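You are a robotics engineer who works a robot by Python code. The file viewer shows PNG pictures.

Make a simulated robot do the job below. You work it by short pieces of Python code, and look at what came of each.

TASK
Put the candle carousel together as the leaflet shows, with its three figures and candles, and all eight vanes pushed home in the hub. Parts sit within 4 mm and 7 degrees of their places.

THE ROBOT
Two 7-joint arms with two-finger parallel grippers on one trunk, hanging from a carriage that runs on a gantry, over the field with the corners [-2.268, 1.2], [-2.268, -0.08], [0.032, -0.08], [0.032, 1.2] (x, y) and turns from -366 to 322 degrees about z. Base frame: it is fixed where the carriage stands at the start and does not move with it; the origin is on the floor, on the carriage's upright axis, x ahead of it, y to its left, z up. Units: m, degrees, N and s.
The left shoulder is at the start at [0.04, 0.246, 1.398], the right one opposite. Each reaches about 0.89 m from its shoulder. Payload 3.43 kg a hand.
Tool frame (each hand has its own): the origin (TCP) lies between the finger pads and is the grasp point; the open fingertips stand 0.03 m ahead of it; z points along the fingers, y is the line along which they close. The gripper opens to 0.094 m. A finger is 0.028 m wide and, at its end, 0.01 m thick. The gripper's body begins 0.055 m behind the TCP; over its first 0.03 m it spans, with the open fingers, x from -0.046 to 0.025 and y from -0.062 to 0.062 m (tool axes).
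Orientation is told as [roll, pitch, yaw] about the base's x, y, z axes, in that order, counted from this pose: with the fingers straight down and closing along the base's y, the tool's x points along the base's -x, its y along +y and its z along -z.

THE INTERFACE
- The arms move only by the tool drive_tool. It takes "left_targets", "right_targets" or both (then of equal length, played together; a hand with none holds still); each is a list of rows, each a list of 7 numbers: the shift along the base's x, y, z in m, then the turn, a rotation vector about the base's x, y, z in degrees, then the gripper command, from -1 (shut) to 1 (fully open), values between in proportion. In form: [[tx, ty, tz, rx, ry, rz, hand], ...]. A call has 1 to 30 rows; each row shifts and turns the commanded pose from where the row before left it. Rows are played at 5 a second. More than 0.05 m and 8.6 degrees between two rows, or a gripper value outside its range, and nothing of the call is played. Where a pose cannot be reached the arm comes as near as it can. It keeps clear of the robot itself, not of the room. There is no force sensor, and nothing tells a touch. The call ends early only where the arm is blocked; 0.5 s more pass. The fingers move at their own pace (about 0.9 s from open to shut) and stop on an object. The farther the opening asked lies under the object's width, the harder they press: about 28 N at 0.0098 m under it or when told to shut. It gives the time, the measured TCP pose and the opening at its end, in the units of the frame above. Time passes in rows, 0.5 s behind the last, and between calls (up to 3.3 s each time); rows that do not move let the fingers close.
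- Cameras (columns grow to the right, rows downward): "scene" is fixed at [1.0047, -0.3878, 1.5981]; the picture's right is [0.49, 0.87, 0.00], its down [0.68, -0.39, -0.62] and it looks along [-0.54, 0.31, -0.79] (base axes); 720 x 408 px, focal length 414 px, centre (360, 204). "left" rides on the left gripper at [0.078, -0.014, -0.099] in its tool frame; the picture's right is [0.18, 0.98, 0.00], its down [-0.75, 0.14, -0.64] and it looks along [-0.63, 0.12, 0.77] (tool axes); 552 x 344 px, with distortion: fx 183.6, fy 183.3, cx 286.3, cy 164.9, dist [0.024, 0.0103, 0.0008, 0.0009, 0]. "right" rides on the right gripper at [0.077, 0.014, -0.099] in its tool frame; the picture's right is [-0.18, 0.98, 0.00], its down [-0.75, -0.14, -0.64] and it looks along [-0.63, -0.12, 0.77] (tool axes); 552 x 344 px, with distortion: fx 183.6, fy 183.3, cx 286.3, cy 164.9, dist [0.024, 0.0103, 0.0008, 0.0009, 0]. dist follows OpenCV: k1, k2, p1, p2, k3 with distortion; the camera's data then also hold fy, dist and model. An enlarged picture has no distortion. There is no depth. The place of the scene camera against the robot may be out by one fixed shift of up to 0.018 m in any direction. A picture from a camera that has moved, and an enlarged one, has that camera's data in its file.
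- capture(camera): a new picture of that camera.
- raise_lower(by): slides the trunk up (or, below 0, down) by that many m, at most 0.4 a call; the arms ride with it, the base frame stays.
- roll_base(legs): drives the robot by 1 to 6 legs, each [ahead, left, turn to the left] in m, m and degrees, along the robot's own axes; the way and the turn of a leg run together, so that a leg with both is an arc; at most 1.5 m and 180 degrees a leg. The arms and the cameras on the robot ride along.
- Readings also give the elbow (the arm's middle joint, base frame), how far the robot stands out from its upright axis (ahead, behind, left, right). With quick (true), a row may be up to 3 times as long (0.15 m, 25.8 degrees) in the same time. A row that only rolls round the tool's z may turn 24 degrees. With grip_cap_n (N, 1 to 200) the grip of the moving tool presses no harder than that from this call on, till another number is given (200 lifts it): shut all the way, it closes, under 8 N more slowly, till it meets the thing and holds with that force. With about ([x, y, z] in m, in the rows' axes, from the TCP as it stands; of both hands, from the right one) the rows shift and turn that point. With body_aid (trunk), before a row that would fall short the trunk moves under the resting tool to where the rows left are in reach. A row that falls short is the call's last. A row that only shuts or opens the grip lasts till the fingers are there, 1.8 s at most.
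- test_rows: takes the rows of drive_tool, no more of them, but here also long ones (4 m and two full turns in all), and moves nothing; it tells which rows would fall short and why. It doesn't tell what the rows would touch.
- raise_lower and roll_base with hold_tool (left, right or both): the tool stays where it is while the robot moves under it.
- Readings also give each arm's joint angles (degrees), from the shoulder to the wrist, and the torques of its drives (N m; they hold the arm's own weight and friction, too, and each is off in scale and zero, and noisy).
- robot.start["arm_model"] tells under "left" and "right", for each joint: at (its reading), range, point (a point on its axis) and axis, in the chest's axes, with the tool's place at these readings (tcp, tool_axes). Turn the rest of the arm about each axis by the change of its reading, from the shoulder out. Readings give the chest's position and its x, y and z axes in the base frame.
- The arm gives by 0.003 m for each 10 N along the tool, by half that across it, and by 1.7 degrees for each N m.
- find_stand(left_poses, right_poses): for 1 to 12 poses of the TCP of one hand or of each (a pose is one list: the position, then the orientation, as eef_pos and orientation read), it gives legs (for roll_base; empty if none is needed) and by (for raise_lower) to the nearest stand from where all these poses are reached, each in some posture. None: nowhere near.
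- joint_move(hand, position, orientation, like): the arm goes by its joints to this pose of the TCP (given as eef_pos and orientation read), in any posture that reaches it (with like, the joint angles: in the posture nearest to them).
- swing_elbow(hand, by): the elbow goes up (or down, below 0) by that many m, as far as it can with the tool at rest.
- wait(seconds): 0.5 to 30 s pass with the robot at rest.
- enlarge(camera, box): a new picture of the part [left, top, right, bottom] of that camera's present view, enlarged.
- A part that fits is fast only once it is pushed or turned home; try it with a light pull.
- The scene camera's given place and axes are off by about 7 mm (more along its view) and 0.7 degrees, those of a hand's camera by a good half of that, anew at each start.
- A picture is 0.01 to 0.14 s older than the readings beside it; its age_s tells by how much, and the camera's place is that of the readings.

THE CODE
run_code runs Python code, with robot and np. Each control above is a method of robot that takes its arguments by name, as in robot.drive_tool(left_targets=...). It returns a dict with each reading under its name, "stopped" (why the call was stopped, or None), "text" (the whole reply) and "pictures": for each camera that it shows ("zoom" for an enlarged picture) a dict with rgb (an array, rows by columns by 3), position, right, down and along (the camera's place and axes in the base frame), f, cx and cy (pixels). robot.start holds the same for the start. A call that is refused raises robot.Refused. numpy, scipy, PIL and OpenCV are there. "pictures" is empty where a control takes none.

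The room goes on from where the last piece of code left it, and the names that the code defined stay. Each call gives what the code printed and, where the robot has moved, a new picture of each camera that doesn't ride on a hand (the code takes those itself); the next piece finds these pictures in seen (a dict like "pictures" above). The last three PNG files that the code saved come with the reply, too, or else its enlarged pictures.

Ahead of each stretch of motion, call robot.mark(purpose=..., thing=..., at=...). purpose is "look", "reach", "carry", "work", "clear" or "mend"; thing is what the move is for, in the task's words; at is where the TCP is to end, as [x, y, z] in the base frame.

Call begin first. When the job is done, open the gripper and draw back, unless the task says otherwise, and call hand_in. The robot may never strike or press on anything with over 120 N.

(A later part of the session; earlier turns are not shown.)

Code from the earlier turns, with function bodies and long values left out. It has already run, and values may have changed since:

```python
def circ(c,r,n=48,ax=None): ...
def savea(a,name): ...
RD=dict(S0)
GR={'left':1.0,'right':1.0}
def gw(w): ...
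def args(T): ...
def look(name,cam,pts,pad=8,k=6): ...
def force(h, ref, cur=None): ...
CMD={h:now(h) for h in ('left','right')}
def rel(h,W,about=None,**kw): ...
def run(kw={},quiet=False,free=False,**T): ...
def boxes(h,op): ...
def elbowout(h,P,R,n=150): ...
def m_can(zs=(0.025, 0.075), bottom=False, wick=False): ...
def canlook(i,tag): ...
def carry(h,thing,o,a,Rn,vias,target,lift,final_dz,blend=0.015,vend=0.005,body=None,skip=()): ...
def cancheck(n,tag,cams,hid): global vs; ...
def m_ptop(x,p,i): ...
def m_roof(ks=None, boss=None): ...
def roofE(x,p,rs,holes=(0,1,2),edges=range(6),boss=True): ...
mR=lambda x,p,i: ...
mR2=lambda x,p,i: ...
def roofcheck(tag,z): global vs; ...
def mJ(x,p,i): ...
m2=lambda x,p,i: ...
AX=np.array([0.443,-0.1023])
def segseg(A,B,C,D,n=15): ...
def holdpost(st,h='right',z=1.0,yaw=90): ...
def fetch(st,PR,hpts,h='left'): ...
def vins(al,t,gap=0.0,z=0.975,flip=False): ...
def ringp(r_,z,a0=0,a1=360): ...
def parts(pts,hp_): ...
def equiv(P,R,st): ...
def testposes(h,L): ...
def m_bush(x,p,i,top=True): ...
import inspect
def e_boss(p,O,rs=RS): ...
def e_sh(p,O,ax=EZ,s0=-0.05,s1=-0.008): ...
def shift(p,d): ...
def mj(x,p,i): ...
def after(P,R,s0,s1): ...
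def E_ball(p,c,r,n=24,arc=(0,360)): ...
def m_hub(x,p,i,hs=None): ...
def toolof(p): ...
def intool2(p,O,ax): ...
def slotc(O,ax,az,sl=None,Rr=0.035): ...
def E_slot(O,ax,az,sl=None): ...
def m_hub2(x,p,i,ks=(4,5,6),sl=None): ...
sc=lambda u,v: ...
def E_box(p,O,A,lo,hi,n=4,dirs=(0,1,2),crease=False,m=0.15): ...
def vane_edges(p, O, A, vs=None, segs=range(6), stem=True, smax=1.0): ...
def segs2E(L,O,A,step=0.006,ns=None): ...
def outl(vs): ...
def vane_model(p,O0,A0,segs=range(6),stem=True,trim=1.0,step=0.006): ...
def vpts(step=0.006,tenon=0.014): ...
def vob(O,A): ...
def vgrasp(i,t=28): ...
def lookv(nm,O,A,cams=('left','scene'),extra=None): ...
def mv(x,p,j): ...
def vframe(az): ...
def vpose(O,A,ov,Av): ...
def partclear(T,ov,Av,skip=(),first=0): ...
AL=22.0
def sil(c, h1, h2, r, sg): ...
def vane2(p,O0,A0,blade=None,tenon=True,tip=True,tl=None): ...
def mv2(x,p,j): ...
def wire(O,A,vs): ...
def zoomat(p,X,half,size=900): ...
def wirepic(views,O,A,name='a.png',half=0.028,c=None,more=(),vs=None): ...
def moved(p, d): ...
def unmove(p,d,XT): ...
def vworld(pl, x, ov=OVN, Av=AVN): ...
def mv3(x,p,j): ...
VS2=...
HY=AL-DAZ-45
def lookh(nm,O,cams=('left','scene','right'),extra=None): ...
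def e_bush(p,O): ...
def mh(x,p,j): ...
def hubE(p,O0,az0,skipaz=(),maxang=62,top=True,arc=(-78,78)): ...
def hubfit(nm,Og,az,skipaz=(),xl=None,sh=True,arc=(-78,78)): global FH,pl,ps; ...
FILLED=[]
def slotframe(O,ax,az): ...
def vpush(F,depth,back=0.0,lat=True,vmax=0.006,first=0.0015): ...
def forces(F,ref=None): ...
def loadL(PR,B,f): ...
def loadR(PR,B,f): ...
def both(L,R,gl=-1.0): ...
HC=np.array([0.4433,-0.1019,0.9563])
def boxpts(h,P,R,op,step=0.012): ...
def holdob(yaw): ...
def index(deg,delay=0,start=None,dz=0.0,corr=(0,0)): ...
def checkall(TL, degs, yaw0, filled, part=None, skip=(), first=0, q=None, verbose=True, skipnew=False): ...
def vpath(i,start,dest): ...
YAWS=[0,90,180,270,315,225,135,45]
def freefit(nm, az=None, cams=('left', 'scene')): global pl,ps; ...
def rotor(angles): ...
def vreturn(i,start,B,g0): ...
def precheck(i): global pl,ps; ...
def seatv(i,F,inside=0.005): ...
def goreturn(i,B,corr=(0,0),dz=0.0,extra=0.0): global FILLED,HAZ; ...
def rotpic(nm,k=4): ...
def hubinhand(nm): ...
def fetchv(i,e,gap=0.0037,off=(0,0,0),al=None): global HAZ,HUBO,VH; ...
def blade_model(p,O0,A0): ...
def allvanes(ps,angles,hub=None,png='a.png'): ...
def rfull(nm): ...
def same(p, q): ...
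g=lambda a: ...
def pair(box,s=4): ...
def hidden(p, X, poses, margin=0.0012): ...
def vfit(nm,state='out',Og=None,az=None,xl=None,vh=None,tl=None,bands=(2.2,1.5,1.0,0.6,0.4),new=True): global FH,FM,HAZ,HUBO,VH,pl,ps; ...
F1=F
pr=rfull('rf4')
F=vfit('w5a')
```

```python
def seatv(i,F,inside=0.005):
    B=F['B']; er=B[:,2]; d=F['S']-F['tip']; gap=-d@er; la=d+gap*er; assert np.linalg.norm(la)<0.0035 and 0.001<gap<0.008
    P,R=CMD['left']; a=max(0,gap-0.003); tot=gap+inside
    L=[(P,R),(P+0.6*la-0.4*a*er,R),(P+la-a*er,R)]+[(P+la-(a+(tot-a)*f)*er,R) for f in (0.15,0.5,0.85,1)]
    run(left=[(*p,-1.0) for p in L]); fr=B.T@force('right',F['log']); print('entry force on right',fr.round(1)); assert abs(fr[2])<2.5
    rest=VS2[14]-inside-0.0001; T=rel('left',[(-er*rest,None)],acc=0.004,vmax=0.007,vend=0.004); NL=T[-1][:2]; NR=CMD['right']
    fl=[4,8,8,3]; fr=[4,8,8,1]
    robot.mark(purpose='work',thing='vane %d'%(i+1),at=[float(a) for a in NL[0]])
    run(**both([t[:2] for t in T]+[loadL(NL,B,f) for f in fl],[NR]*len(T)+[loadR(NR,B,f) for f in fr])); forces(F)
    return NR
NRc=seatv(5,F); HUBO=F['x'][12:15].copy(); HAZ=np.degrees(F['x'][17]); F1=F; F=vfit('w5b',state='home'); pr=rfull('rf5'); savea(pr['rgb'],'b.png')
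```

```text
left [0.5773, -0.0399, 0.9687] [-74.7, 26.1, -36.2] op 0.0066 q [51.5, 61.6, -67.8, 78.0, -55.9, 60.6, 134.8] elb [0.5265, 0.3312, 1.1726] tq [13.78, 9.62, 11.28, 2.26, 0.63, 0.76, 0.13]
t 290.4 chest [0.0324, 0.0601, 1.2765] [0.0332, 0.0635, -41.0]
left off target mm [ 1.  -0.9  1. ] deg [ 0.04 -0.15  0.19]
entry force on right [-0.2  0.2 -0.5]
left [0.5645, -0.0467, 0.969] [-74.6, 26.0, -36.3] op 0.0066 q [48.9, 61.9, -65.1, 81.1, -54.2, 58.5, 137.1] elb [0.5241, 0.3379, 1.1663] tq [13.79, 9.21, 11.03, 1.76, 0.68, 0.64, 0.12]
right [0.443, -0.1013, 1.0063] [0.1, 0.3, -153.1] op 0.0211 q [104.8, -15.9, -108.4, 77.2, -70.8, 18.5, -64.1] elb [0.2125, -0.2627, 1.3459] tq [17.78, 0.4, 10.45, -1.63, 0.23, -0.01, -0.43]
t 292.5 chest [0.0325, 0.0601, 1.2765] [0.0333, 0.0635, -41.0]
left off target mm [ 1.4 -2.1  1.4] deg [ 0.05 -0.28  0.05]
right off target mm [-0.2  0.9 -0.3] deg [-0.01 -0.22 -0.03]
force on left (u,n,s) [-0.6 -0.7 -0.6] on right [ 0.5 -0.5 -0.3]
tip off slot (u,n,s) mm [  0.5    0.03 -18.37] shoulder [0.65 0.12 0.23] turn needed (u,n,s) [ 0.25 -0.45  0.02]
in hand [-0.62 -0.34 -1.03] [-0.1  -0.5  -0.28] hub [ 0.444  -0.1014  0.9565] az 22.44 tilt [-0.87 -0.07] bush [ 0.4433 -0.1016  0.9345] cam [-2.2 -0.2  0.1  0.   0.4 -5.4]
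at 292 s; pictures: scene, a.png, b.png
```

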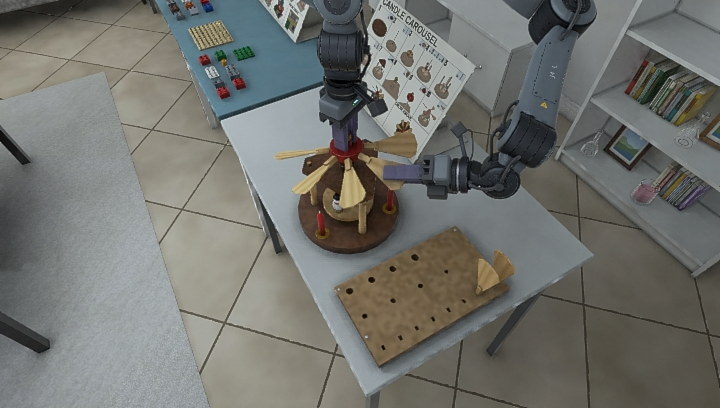

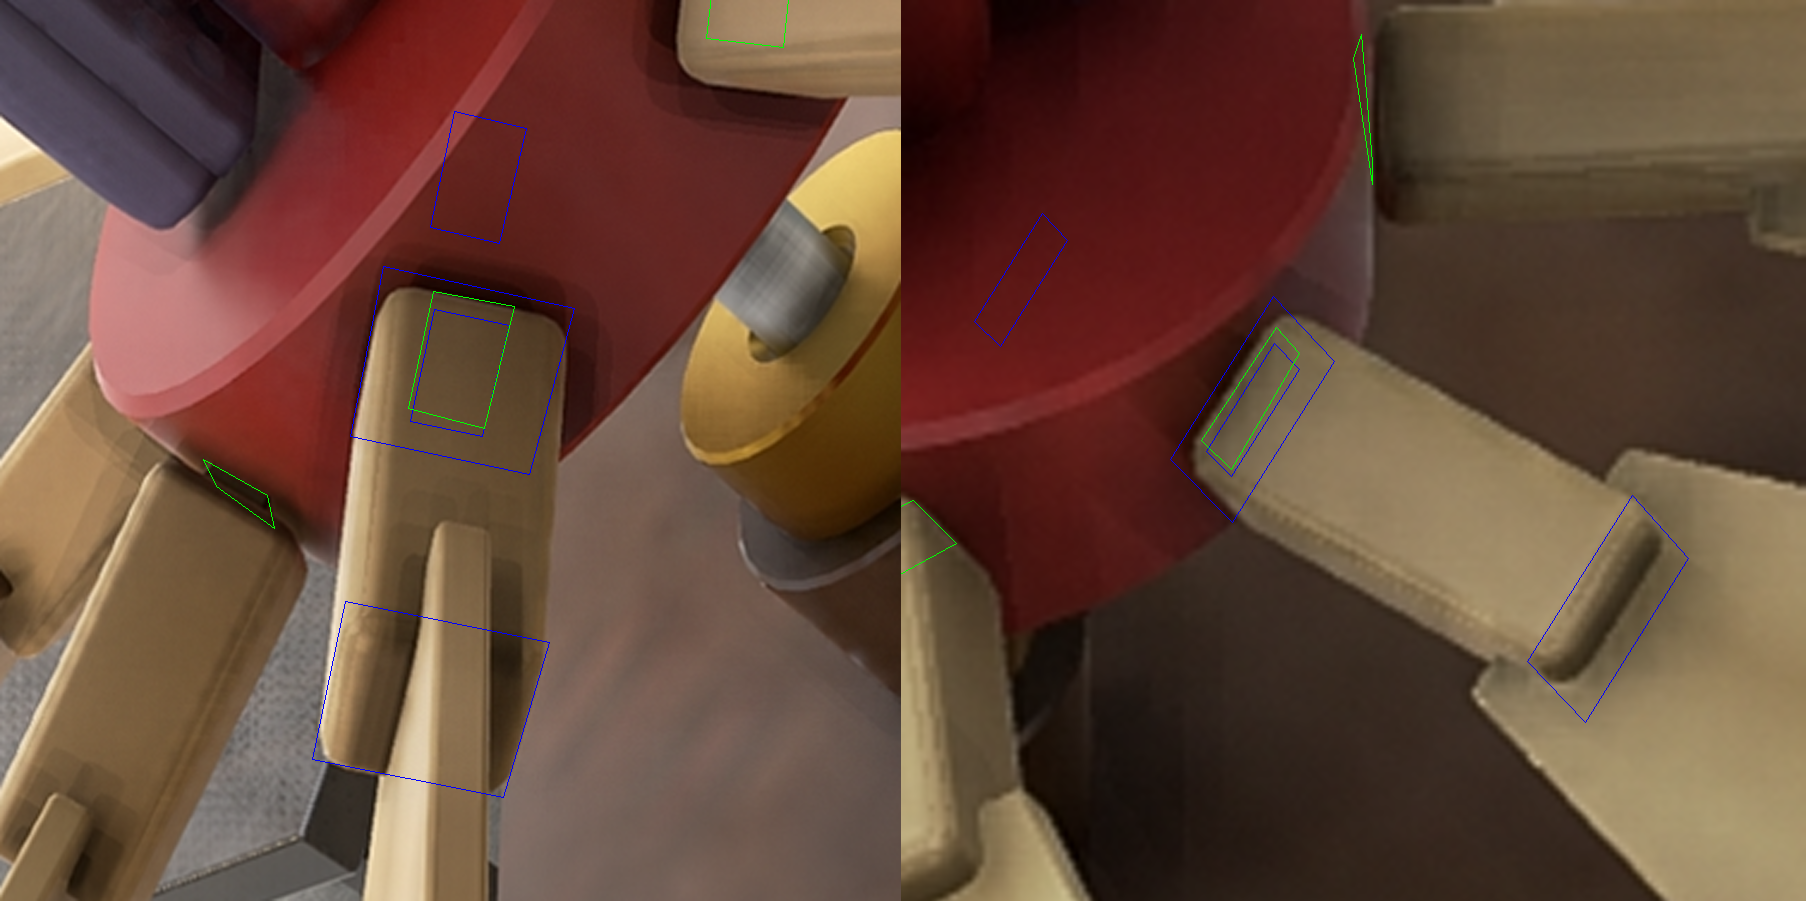

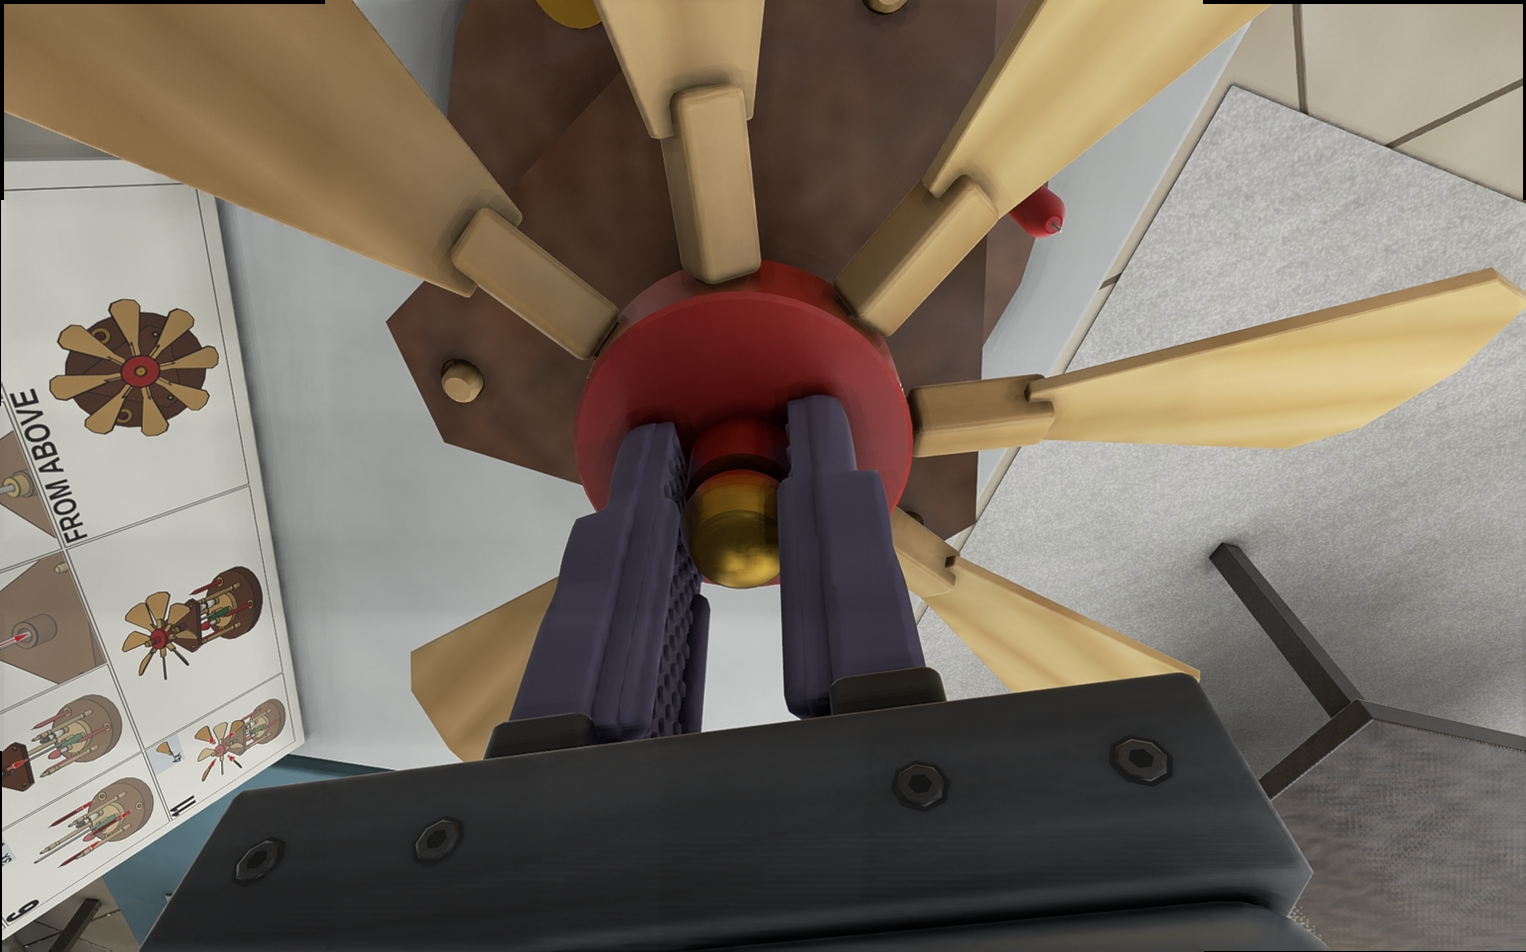

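```python
def goreturn(i,B,corr=(0,0),dz=0.0,extra=0.0,nudge=0.0):
    global FILLED,HAZ
    filled=[YAWS[i-1]-y for y in YAWS[:i]]; dg=YAWS[i]-YAWS[i-1]; sk=['v%d'%j for j in range(i)]; P,R=CMD['left']; P1=P-nudge*B[:,2]
    T=vreturn(i,(P1,R),B,gw(0.030)); TR,degs=index(dg+extra,delay=5,corr=corr,dz=dz,start=NRc); TR[0]=(*CMD['right'],GR['right'])
    b,o=checkall(T,degs,HY+YAWS[i-1],filled,skip=sk,first=1); assert b['hand-fixed'][0]>0.008 and b['hand-rotor'][0]>0.004 and b['arm-rotor'][0]>0.02
    Rw,n=args(dict(left=T,right=TR)); txt=robot.test_rows(**{h+'_targets':a for h,a in Rw.items()})['text']; assert txt.startswith('every'),txt
    robot.mark(purpose='clear',thing='vane %d'%i,at=[float(a) for a in P+0.068*B[:,2]]); run(left=[(P,R,-1.0)]+([(P1,R,-1.0)] if nudge else [])+[(P1,R,gw(0.030))],quiet=True); assert RD['left_opening']>0.026
    robot.mark(purpose='reach',thing='vane %d'%(i+1),at=[float(a) for a in vgrasp(i)[0]]); run(left=T,right=TR); FILLED=[YAWS[i]-y for y in YAWS[:i]]; HAZ=AL
goreturn(6,F1['B'],nudge=0.0012,extra=-0.3); xp_,e=precheck(6); _=rotpic('rot6')
```

```text
19 rows {'hand-fixed': (0.015, (18, 2)), 'hand-rotor': (0.0111, (1, 2)), 'hand-holder': (0.0934, (1, 2)), 'arm-rotor': (0.1314, 1), 'arm-holder': (0.1614, 16)} err 0.0000 margin [95. 80. 60. 56. 16. 45. 20.]
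left off target mm [ 2.1 -2.8  2.1] deg [ 0.05 -0.28  0.05]
left [0.7772, 0.0274, 0.9256] [-0.1, -27.9, -0.3] op 0.0207 q [75.4, 58.1, -87.1, 83.8, -66.5, -31.6, 151.3] elb [0.5523, 0.2937, 1.2225] tq [16.19, 4.02, 11.39, 0.66, 0.64, -0.62, 0.17]
right [0.4444, -0.1017, 1.0069] [0.1, 0.1, 116.7] op 0.0211 q [104.1, -15.9, -107.0, 76.5, -72.7, 17.9, 25.3] elb [0.213, -0.2665, 1.3431] tq [19.9, 0.24, 11.54, -2.11, 0.0, -0.08, -0.45]
t 297.8 chest [0.031, 0.0601, 1.2735] [0.0332, 0.0635, -41.0]
left off target mm [ 1.2 -1.8  2. ] deg [-0.09  0.1  -0.35]
right off target mm [ 0.9 -0.5  0.3] deg [-0.1   0.07  0.07]
fit [ 0.7875  0.0293  0.0163 -0.0043  0.0016  0.0015 -0.0008] sd*1e3 [0.08 0.07 0.46 1.14 0.42 0.08 0.63] inliers ['29/44', '44/54']
hand error mm [ 3. -1.  2.]
at 298 s; pictures: scene, a.png, b.png
```

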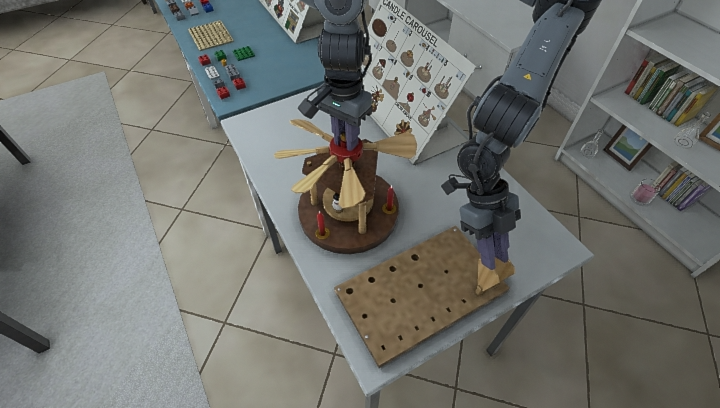

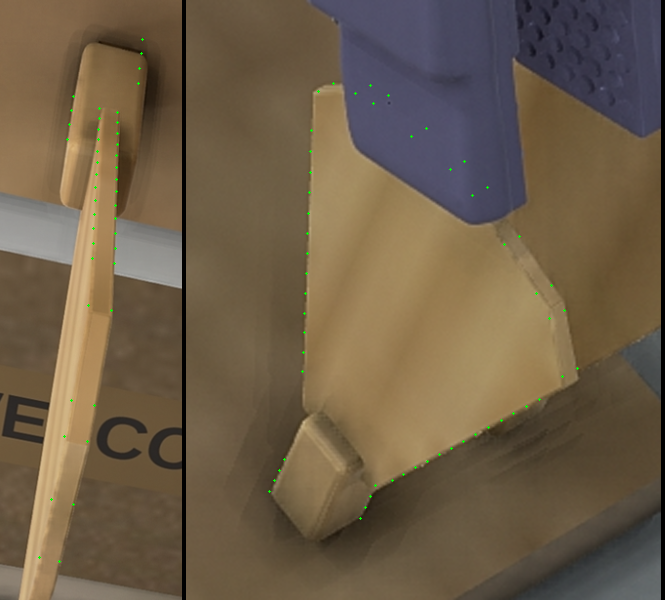

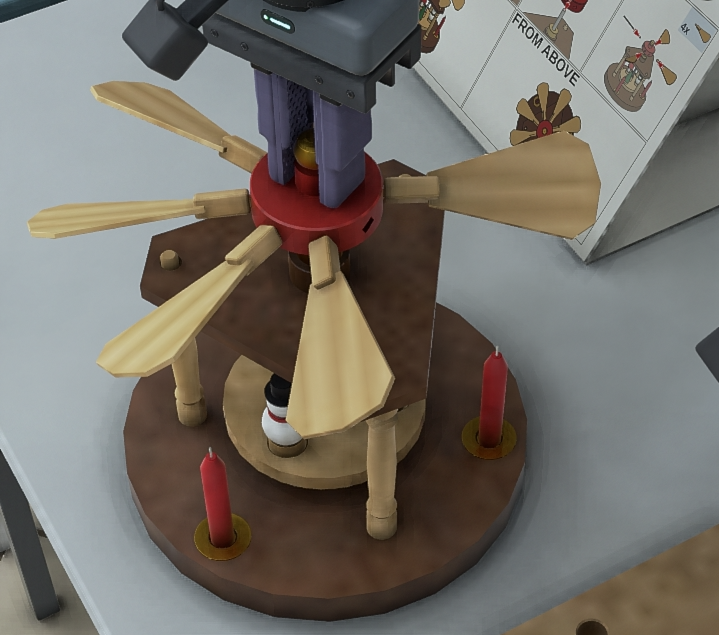

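```python
fetchv(6,e,gap=0.005,off=(0,0.0012,-0.001)); F=vfit('w6a')
```

```text
left [0.7794, 0.0296, 0.8593] [-0.1, -28.3, -0.2] op 0.0065 q [69.6, 55.2, -90.3, 77.9, -55.8, -32.1, 147.0] elb [0.5472, 0.2784, 1.2006] tq [17.81, 3.79, 10.33, 0.57, 0.81, -0.39, 0.22]
t 299.9 chest [0.0316, 0.0602, 1.2747] [0.0332, 0.0635, -41.0]
left off target mm [ 0.1 -0.3  1.5] deg [-0.09 -0.3  -0.25]
22 rows {'hand-fixed': (0.0159, (0, 1)), 'part-fixed': (0.0244, 0), 'hand-rotor': (0.0547, (21, 1)), 'part-rotor': (0.003, 21), 'hand-holder': (0.0969, (21, 2)), 'arm-rotor': (0.1302, 0), 'arm-holder': (0.1723, 2)} err 0.0001 margin [92. 78. 57. 63.  3. 51. 21.]
left [0.5857, -0.0393, 0.9704] [-74.9, 26.3, -36.3] op 0.0065 q [53.4, 60.8, -69.2, 75.7, -57.8, 62.0, 133.2] elb [0.5291, 0.3271, 1.1717] tq [14.04, 8.77, 11.03, 1.44, 0.6, 0.82, 0.13]
t 304.7 chest [0.0315, 0.06, 1.2746] [0.0333, 0.0635, -41.0]
left off target mm [ 1.4 -2.6  2.3] deg [0.01 0.12 0.18]
tip off slot (u,n,s) mm [ 1.33 -1.33  2.63] shoulder [ 1.47 -1.49 21.23] turn needed (u,n,s) [-0.48 -0.45  0.14]
in hand [ 0.32 -0.11 -2.73] [ 0.04  0.33 -0.9 ] hub [ 0.4428 -0.1017  0.9564] az 22.34 tilt [-0.05  0.57] bush [ 0.4429 -0.1016  0.9344] cam [-1.4 -1.   0.3  4.7 -1.8 -1.9]
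at 305 s; pictures: scene, a.png
```

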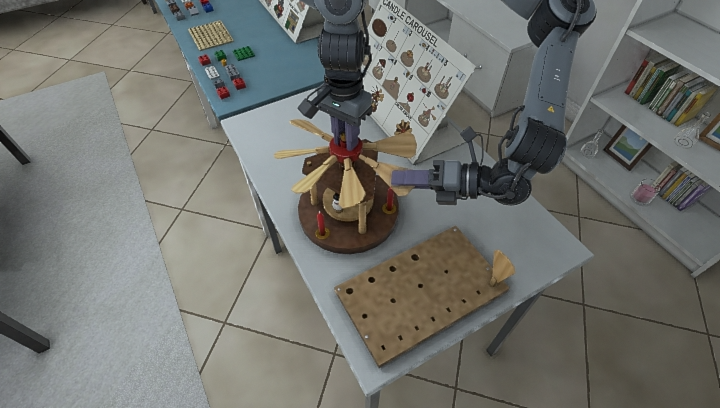

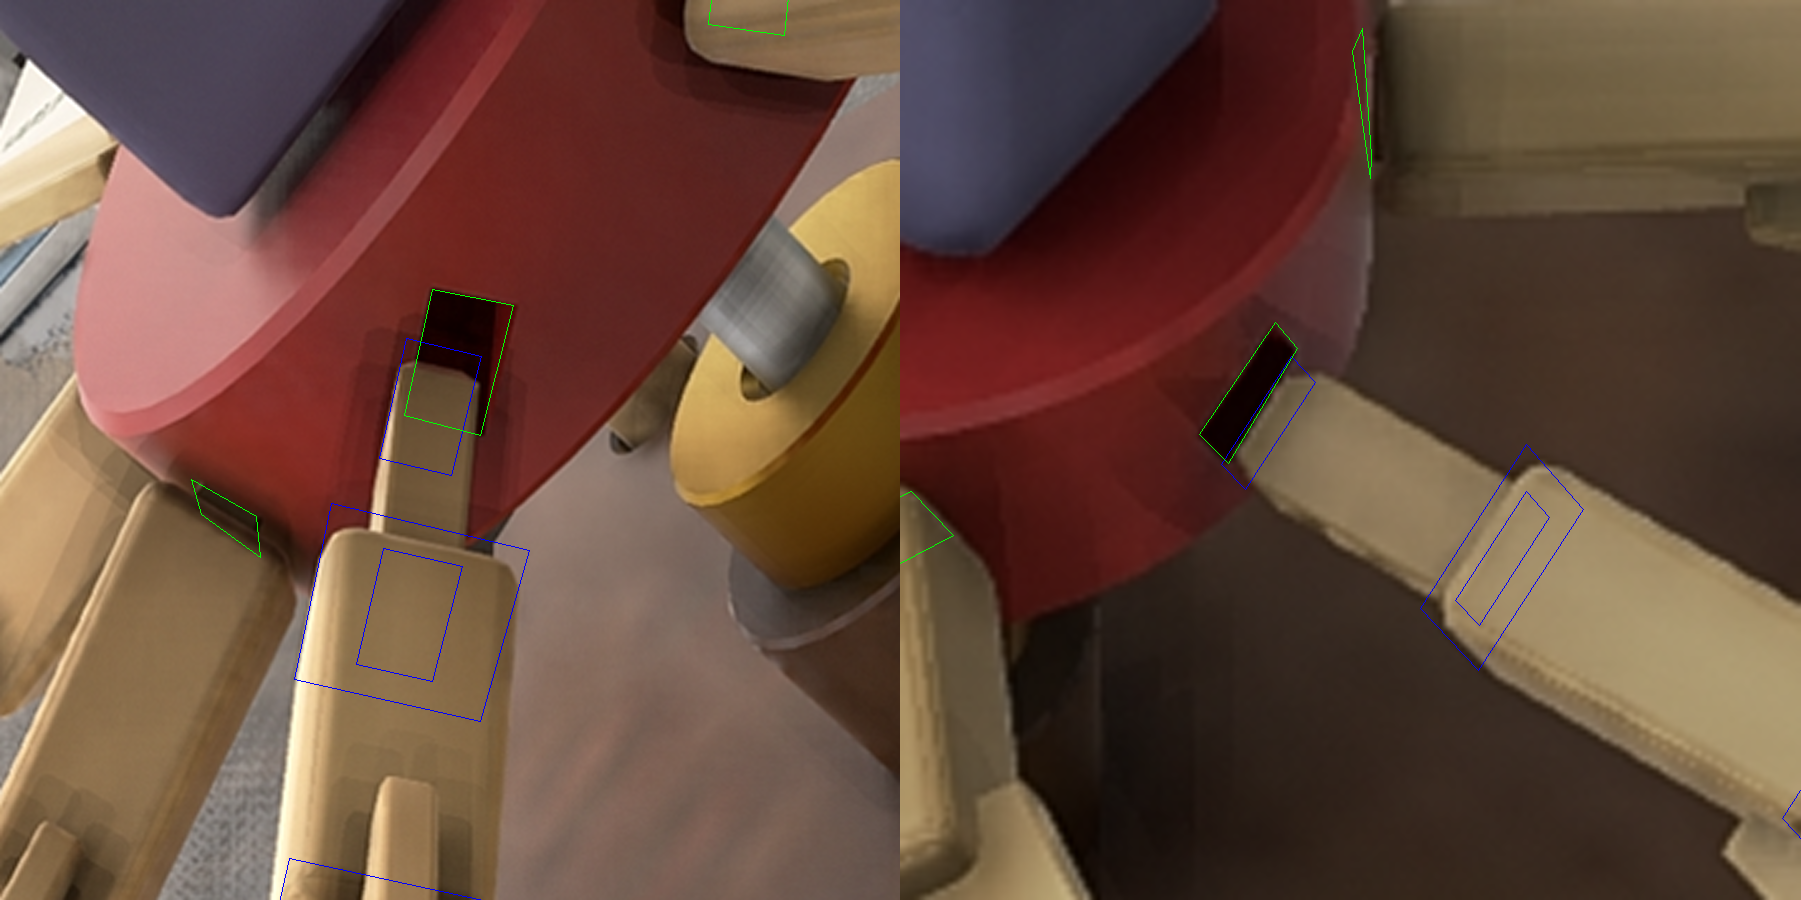

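```python
exec(inspect.getsource(seatv).replace("fl=[4,8,8,3]","fl=[4,9,9,5]"))
NRc=seatv(6,F); HUBO=F['x'][12:15].copy(); HAZ=np.degrees(F['x'][17]); F1=F; F=vfit('w6b',state='home'); pr=rfull('rf6'); savea(pr['rgb'],'b.png')
```

```text
left [0.5775, -0.0398, 0.9698] [-75.0, 26.0, -36.2] op 0.0065 q [51.2, 61.7, -67.0, 78.0, -56.6, 60.7, 134.6] elb [0.5246, 0.335, 1.1691] tq [13.78, 9.38, 10.34, 1.89, 0.48, 1.01, 0.1]
t 306.1 chest [0.0315, 0.06, 1.2746] [0.0333, 0.0635, -41.0]
left off target mm [ 0.9 -1.9  2.2] deg [-0.24 -0.07  0.32]
entry force on right [-0.   0.6 -0.3]
left [0.5643, -0.0455, 0.9705] [-74.7, 26.0, -36.2] op 0.0065 q [48.0, 62.3, -63.6, 82.0, -54.4, 58.0, 137.5] elb [0.5242, 0.3375, 1.1637] tq [13.99, 8.37, 11.02, 2.6, 0.56, 1.15, 0.13]
right [0.4431, -0.1015, 1.0077] [-0.2, 0.1, 116.7] op 0.0211 q [103.9, -15.6, -107.0, 77.0, -72.5, 17.5, 25.5] elb [0.2119, -0.2662, 1.339] tq [19.51, 0.42, 12.33, -2.24, 0.47, -0.46, -0.37]
t 308.2 chest [0.0315, 0.0601, 1.2746] [0.0332, 0.0635, -41.0]
left off target mm [ 1.4 -1.7  3. ] deg [-0.02 -0.23  0.19]
right off target mm [-0.6 -0.4  1.1] deg [ 0.01 -0.14  0.07]
force on left (u,n,s) [1.1 0.7 2. ] on right [ 0.   0.1 -2.2]
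tip off slot (u,n,s) mm [  0.18  -0.27 -18.64] shoulder [ 0.33 -0.38 -0.04] turn needed (u,n,s) [-0.32 -0.45  0.01]
in hand [ 0.25  0.11 -2.27] [ 0.1   0.02 -0.49] hub [ 0.4423 -0.1015  0.9565] az 22.43 tilt [-0.47  0.23] bush [ 0.4427 -0.1018  0.9347] cam [-1.5 -0.5 -0.5  2.3 -1.  -3.4]
at 308 s; pictures: scene, a.png, b.png
```

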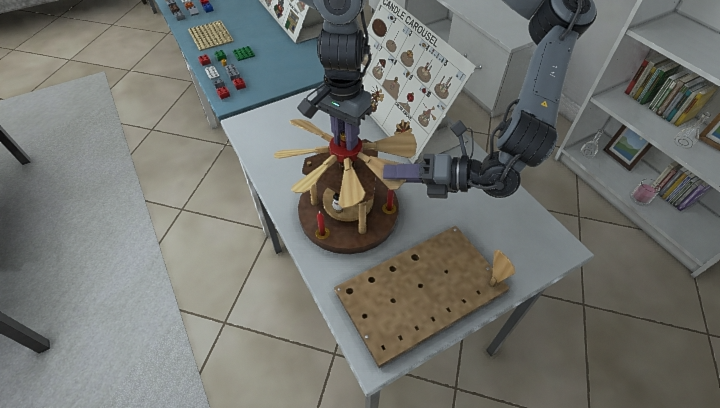

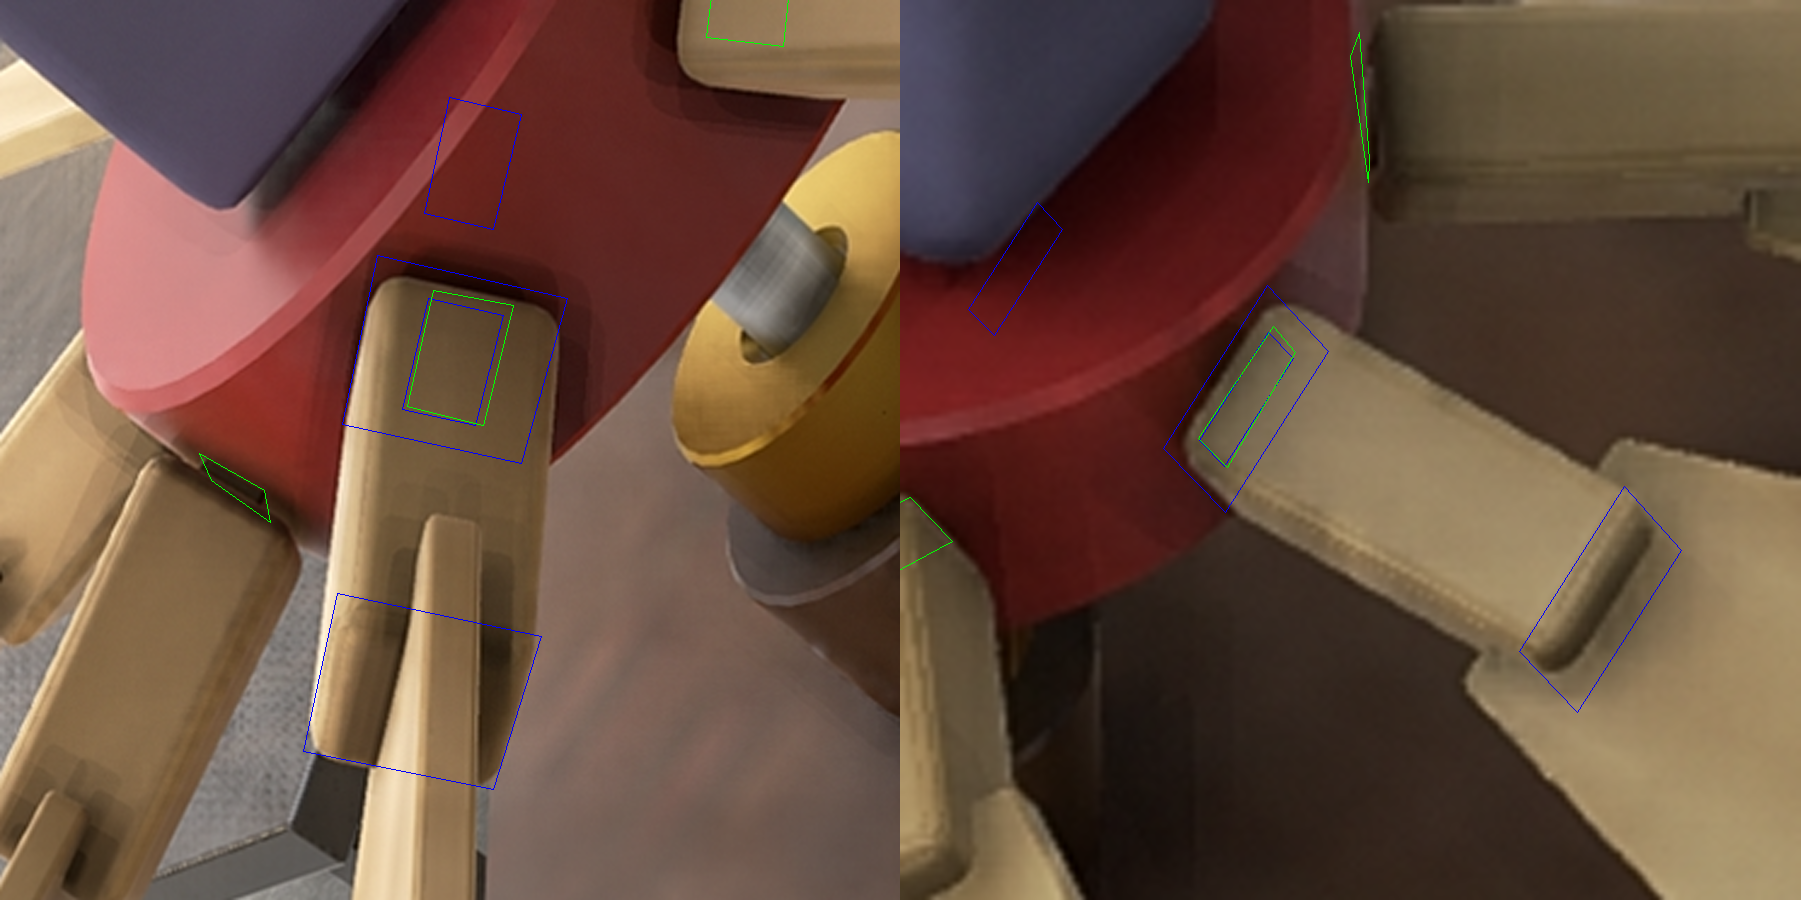

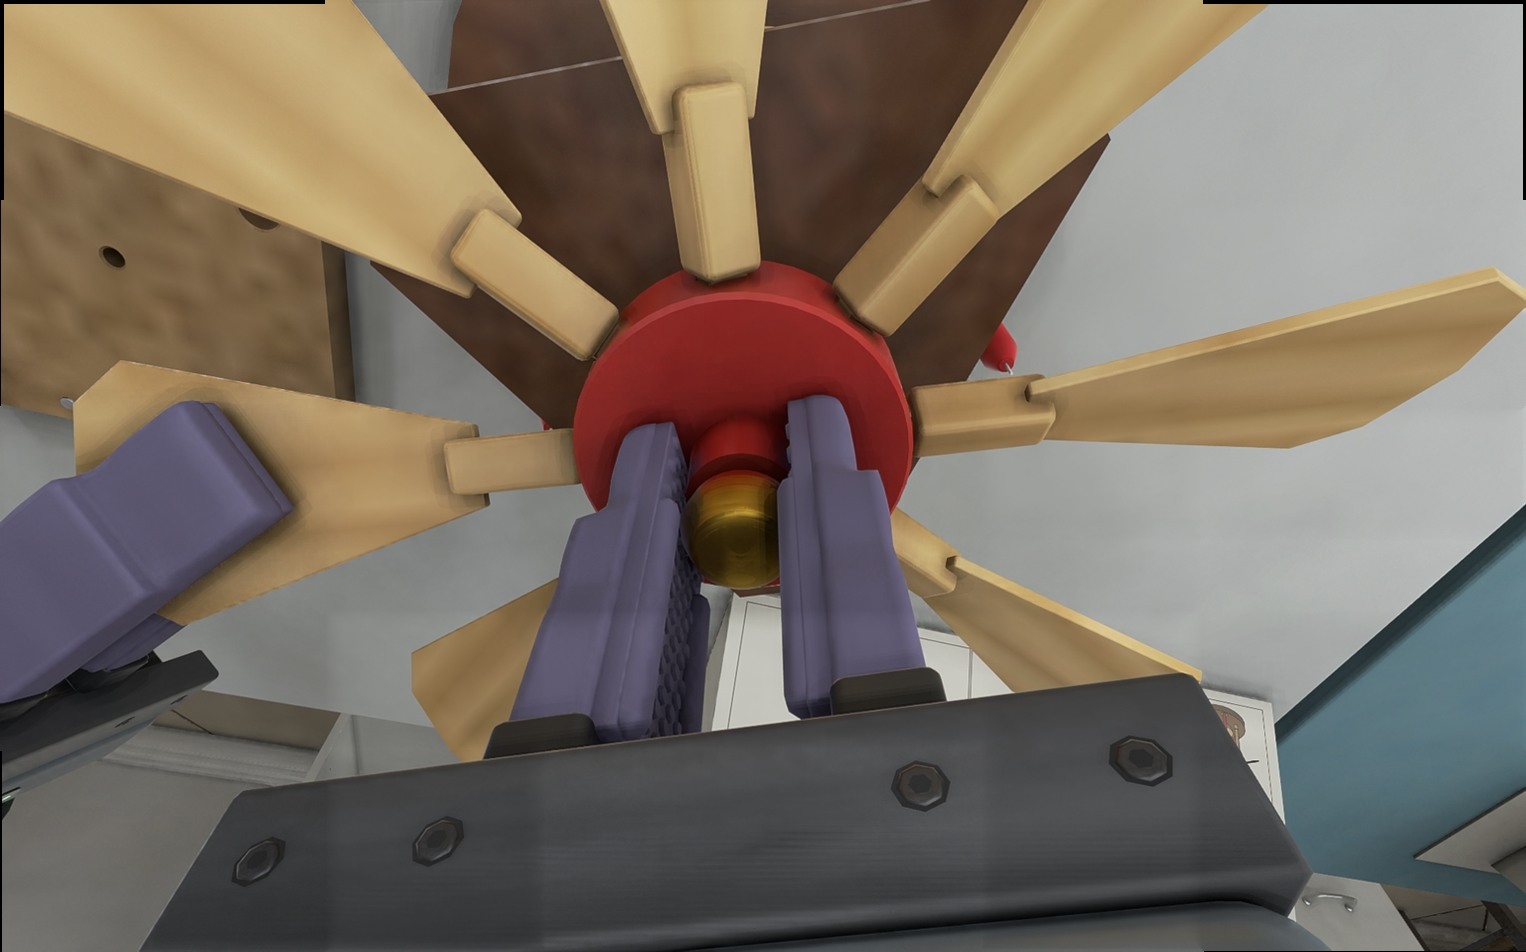

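```python
CMD['left']=(CMD['left'][0]+[0.0003,-0.0013,0.002],CMD['left'][1])
goreturn(7,F1['B'],extra=2.6); xp_,e=precheck(7); _=rotpic('rot7')
```

```text
19 rows {'hand-fixed': (0.015, (18, 2)), 'hand-rotor': (0.0113, (1, 1)), 'hand-holder': (0.0848, (1, 2)), 'arm-rotor': (0.1325, 1), 'arm-holder': (0.1825, 17)} err 0.0000 margin [97. 77. 62. 53. 17. 45. 22.]
left off target mm [ 0.8 -0.6  0.9] deg [-0.03 -0.1   0.24]
left [0.7754, 0.0691, 0.9238] [0.2, -28.3, -0.5] op 0.0205 q [71.5, 64.3, -83.6, 88.0, -64.9, -32.4, 148.3] elb [0.5396, 0.3288, 1.2213] tq [15.03, 5.84, 10.82, 0.58, 0.67, -0.46, 0.07]
right [0.4429, -0.1012, 1.0063] [-0.1, -0.2, 29.3] op 0.0211 q [104.8, -16.0, -108.0, 76.9, -71.4, 18.6, 113.3] elb [0.2145, -0.2645, 1.3454] tq [19.47, 0.41, 11.76, -1.9, 0.11, -0.08, -0.43]
t 313.6 chest [0.0326, 0.0607, 1.2733] [0.0333, 0.0635, -41.0]
left off target mm [-0.6 -0.1  0.2] deg [ 0.18 -0.3  -0.41]
right off target mm [-1.7  0.4 -0.3] deg [ 0.04 -0.26  0.07]
fit [ 0.7875  0.0696  0.0178 -0.0062  0.0017  0.0004 -0.0005] sd*1e3 [0.08 0.07 0.45 1.11 0.43 0.08 0.61] inliers ['26/44', '43/54']
hand error mm [ 2.4  0.3 -0.2]
at 314 s; pictures: scene, a.png, b.png
```

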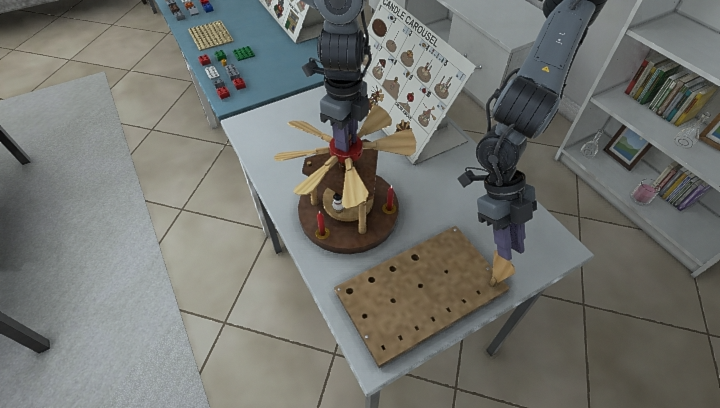

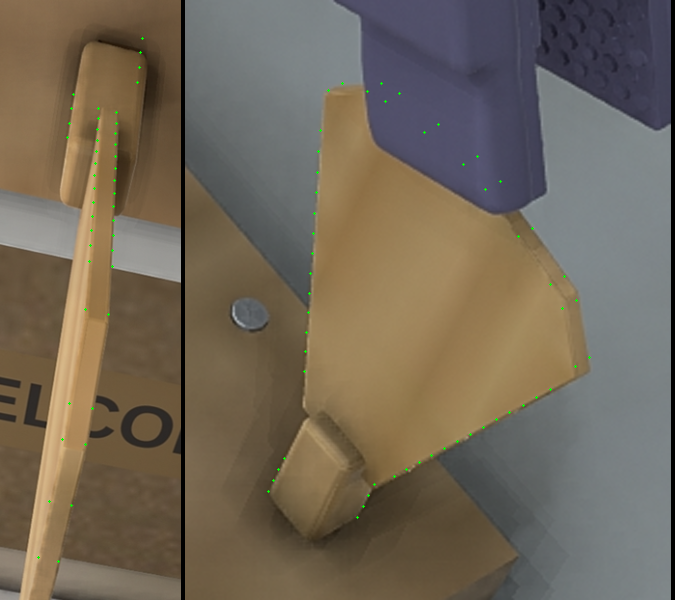

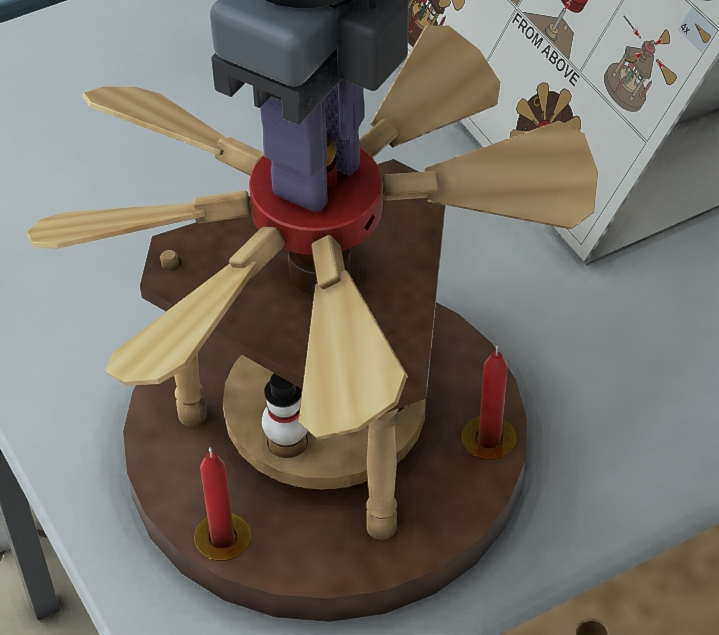

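```python
fetchv(7,e,gap=0.0048,al=25.0); F=vfit('w7a')
```

```text
left [0.7805, 0.0698, 0.8566] [-0.1, -27.9, -0.2] op 0.0066 q [66.0, 61.0, -87.1, 81.4, -53.9, -32.0, 143.7] elb [0.5413, 0.317, 1.1981] tq [16.54, 4.77, 11.1, 1.3, 0.81, -0.28, 0.21]
t 315.8 chest [0.0308, 0.0599, 1.2749] [0.0333, 0.0635, -41.0]
left off target mm [ 0.9  0.4 -1.2] deg [-0.09  0.1  -0.25]
22 rows {'hand-fixed': (0.0574, (21, 0)), 'part-fixed': (0.0339, 21), 'hand-rotor': (0.0555, (21, 1)), 'part-rotor': (0.0021, 21), 'hand-holder': (0.1051, (21, 2)), 'arm-rotor': (0.1413, 0), 'arm-holder': (0.1937, 2)} err 0.0001 margin [95. 81. 60. 59.  3. 54. 23.]
left [0.5787, -0.0308, 0.9695] [-74.9, 26.1, -33.2] op 0.0066 q [45.9, 64.7, -61.6, 81.7, -52.6, 58.9, 138.9] elb [0.517, 0.3543, 1.1625] tq [13.58, 10.74, 11.28, 2.38, 0.83, 0.73, 0.15]
t 320.5 chest [0.0323, 0.0606, 1.2722] [0.0333, 0.0635, -41.0]
left off target mm [-1.9 -0.1  0.4] deg [-0.1  -0.05  0.28]
tip off slot (u,n,s) mm [-0.49  0.11  6.03] shoulder [-0.65 -0.02 24.63] turn needed (u,n,s) [-0.38  0.5   0.47]
in hand [ 0.25 -0.13  0.37] [ 0.02 -0.2  -0.71] hub [ 0.4426 -0.1017  0.9563] az 25.05 tilt [0.16 0.5 ] bush [ 0.4432 -0.1017  0.9345] cam [-1.  -0.3 -0.9 -0.4  0.4 -2.7]
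at 321 s; pictures: scene, a.png
```

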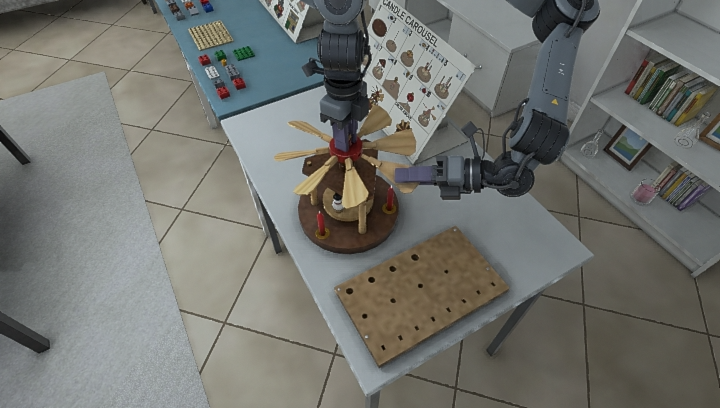

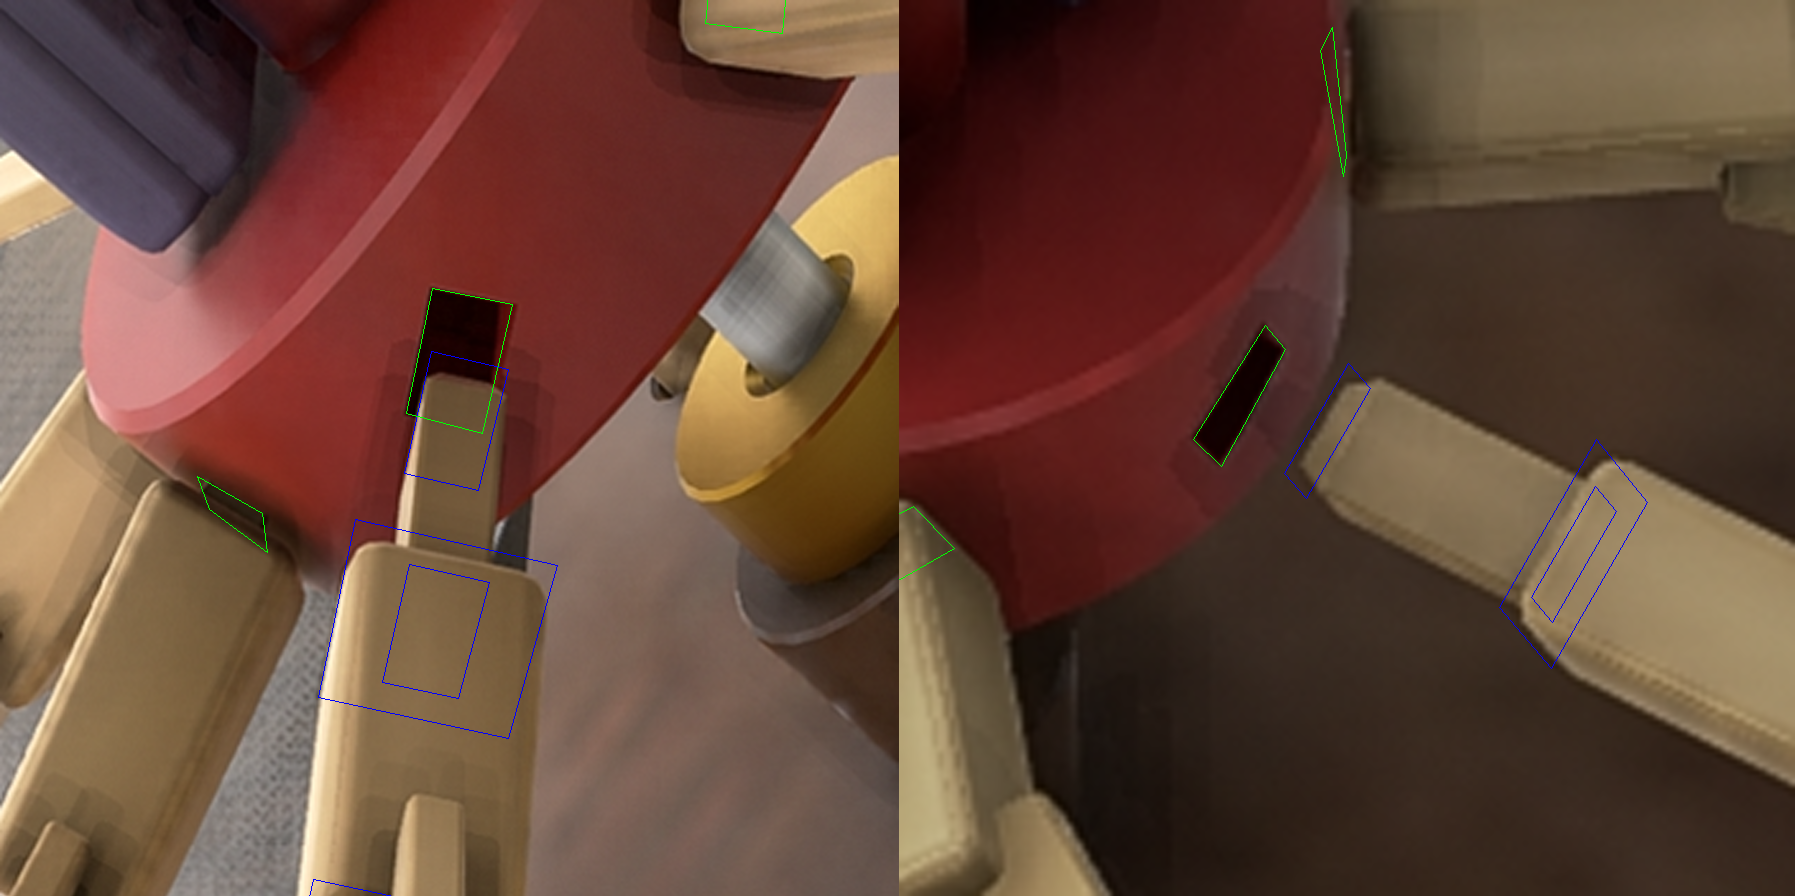

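```python
NRc=seatv(7,F); HUBO=F['x'][12:15].copy(); HAZ=np.degrees(F['x'][17]); F1=F; F=vfit('w7b',state='home'); pr=rfull('rf7'); savea(pr['rgb'],'b.png')
ps=look('rot7b','scene',np.vstack([circ(HC,0.16),circ([*AX,0.90],0.11)]),pad=4,k=6); _=allvanes(ps,FILLED,hub=F['x'][12:18],png='c.png')
```

```text
left [0.571, -0.0358, 0.9694] [-74.8, 26.1, -33.3] op 0.0066 q [44.1, 64.7, -59.9, 84.0, -51.3, 57.3, 140.6] elb [0.5157, 0.3571, 1.1613] tq [13.28, 9.71, 11.03, 2.8, 0.75, 0.81, 0.16]
t 322.0 chest [0.0323, 0.0606, 1.2722] [0.0333, 0.0635, -41.0]
left off target mm [0.2 0.  0.4] deg [-0.03 -0.1   0.14]
entry force on right [ 0.1 -0.8 -0.9]
left [0.5576, -0.0417, 0.9693] [-74.7, 26.0, -33.0] op 0.0066 q [41.2, 65.1, -57.4, 87.3, -49.0, 55.0, 143.1] elb [0.5102, 0.362, 1.1556] tq [12.35, 9.0, 10.78, 3.38, 0.82, 1.16, 0.23]
right [0.4434, -0.103, 1.0072] [0.0, 0.1, 29.4] op 0.0211 q [105.1, -16.0, -107.9, 76.5, -71.8, 19.2, 112.8] elb [0.2146, -0.2597, 1.3441] tq [19.26, 0.33, 10.98, -2.24, 0.76, -0.4, -0.41]
t 323.9 chest [0.0323, 0.0605, 1.2722] [0.0333, 0.0635, -41.0]
left off target mm [0.2 0.6 0.4] deg [-0.01 -0.23  0.39]
right off target mm [-1.3 -1.5  0.6] deg [-0.05  0.11  0.17]
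force on left (u,n,s) [-0.1 -0.1  3.3] on right [-2.6 -3.  -3.2]
tip off slot (u,n,s) mm [  0.24  -0.01 -18.76] shoulder [ 0.08 -0.12 -0.16] turn needed (u,n,s) [-0.36  0.48  0.25]
in hand [ 0.07 -0.02  0.44] [ 0.01 -0.17 -0.36] hub [ 0.4429 -0.1018  0.9565] az 25.05 tilt [0.12 0.04] bush [ 0.4428 -0.1019  0.9345] cam [-1.1  1.9 -0.4  2.6  1.5 -2.6]
vane at 70: out by 1.05 mm, turned [-2.2  2.3  0.9]
vane at 340: out by 0.35 mm, turned [-2.3  2.3 -1.2]
vane at 250: out by 0.79 mm, turned [-1.9  2.3 -0.2]
vane at 160: out by 1.34 mm, turned [-2.4  2.2 -2. ]
vane at 115: out by 2.47 mm, turned [-2.6  2.3  1.3]
vane at 205: out by 1.14 mm, turned [-1.9  2.3 -0.2]
vane at 295: out by 0.91 mm, turned [-2.1  2.4 -0.5]
at 324 s; pictures: scene, a.png, b.png, c.png
```

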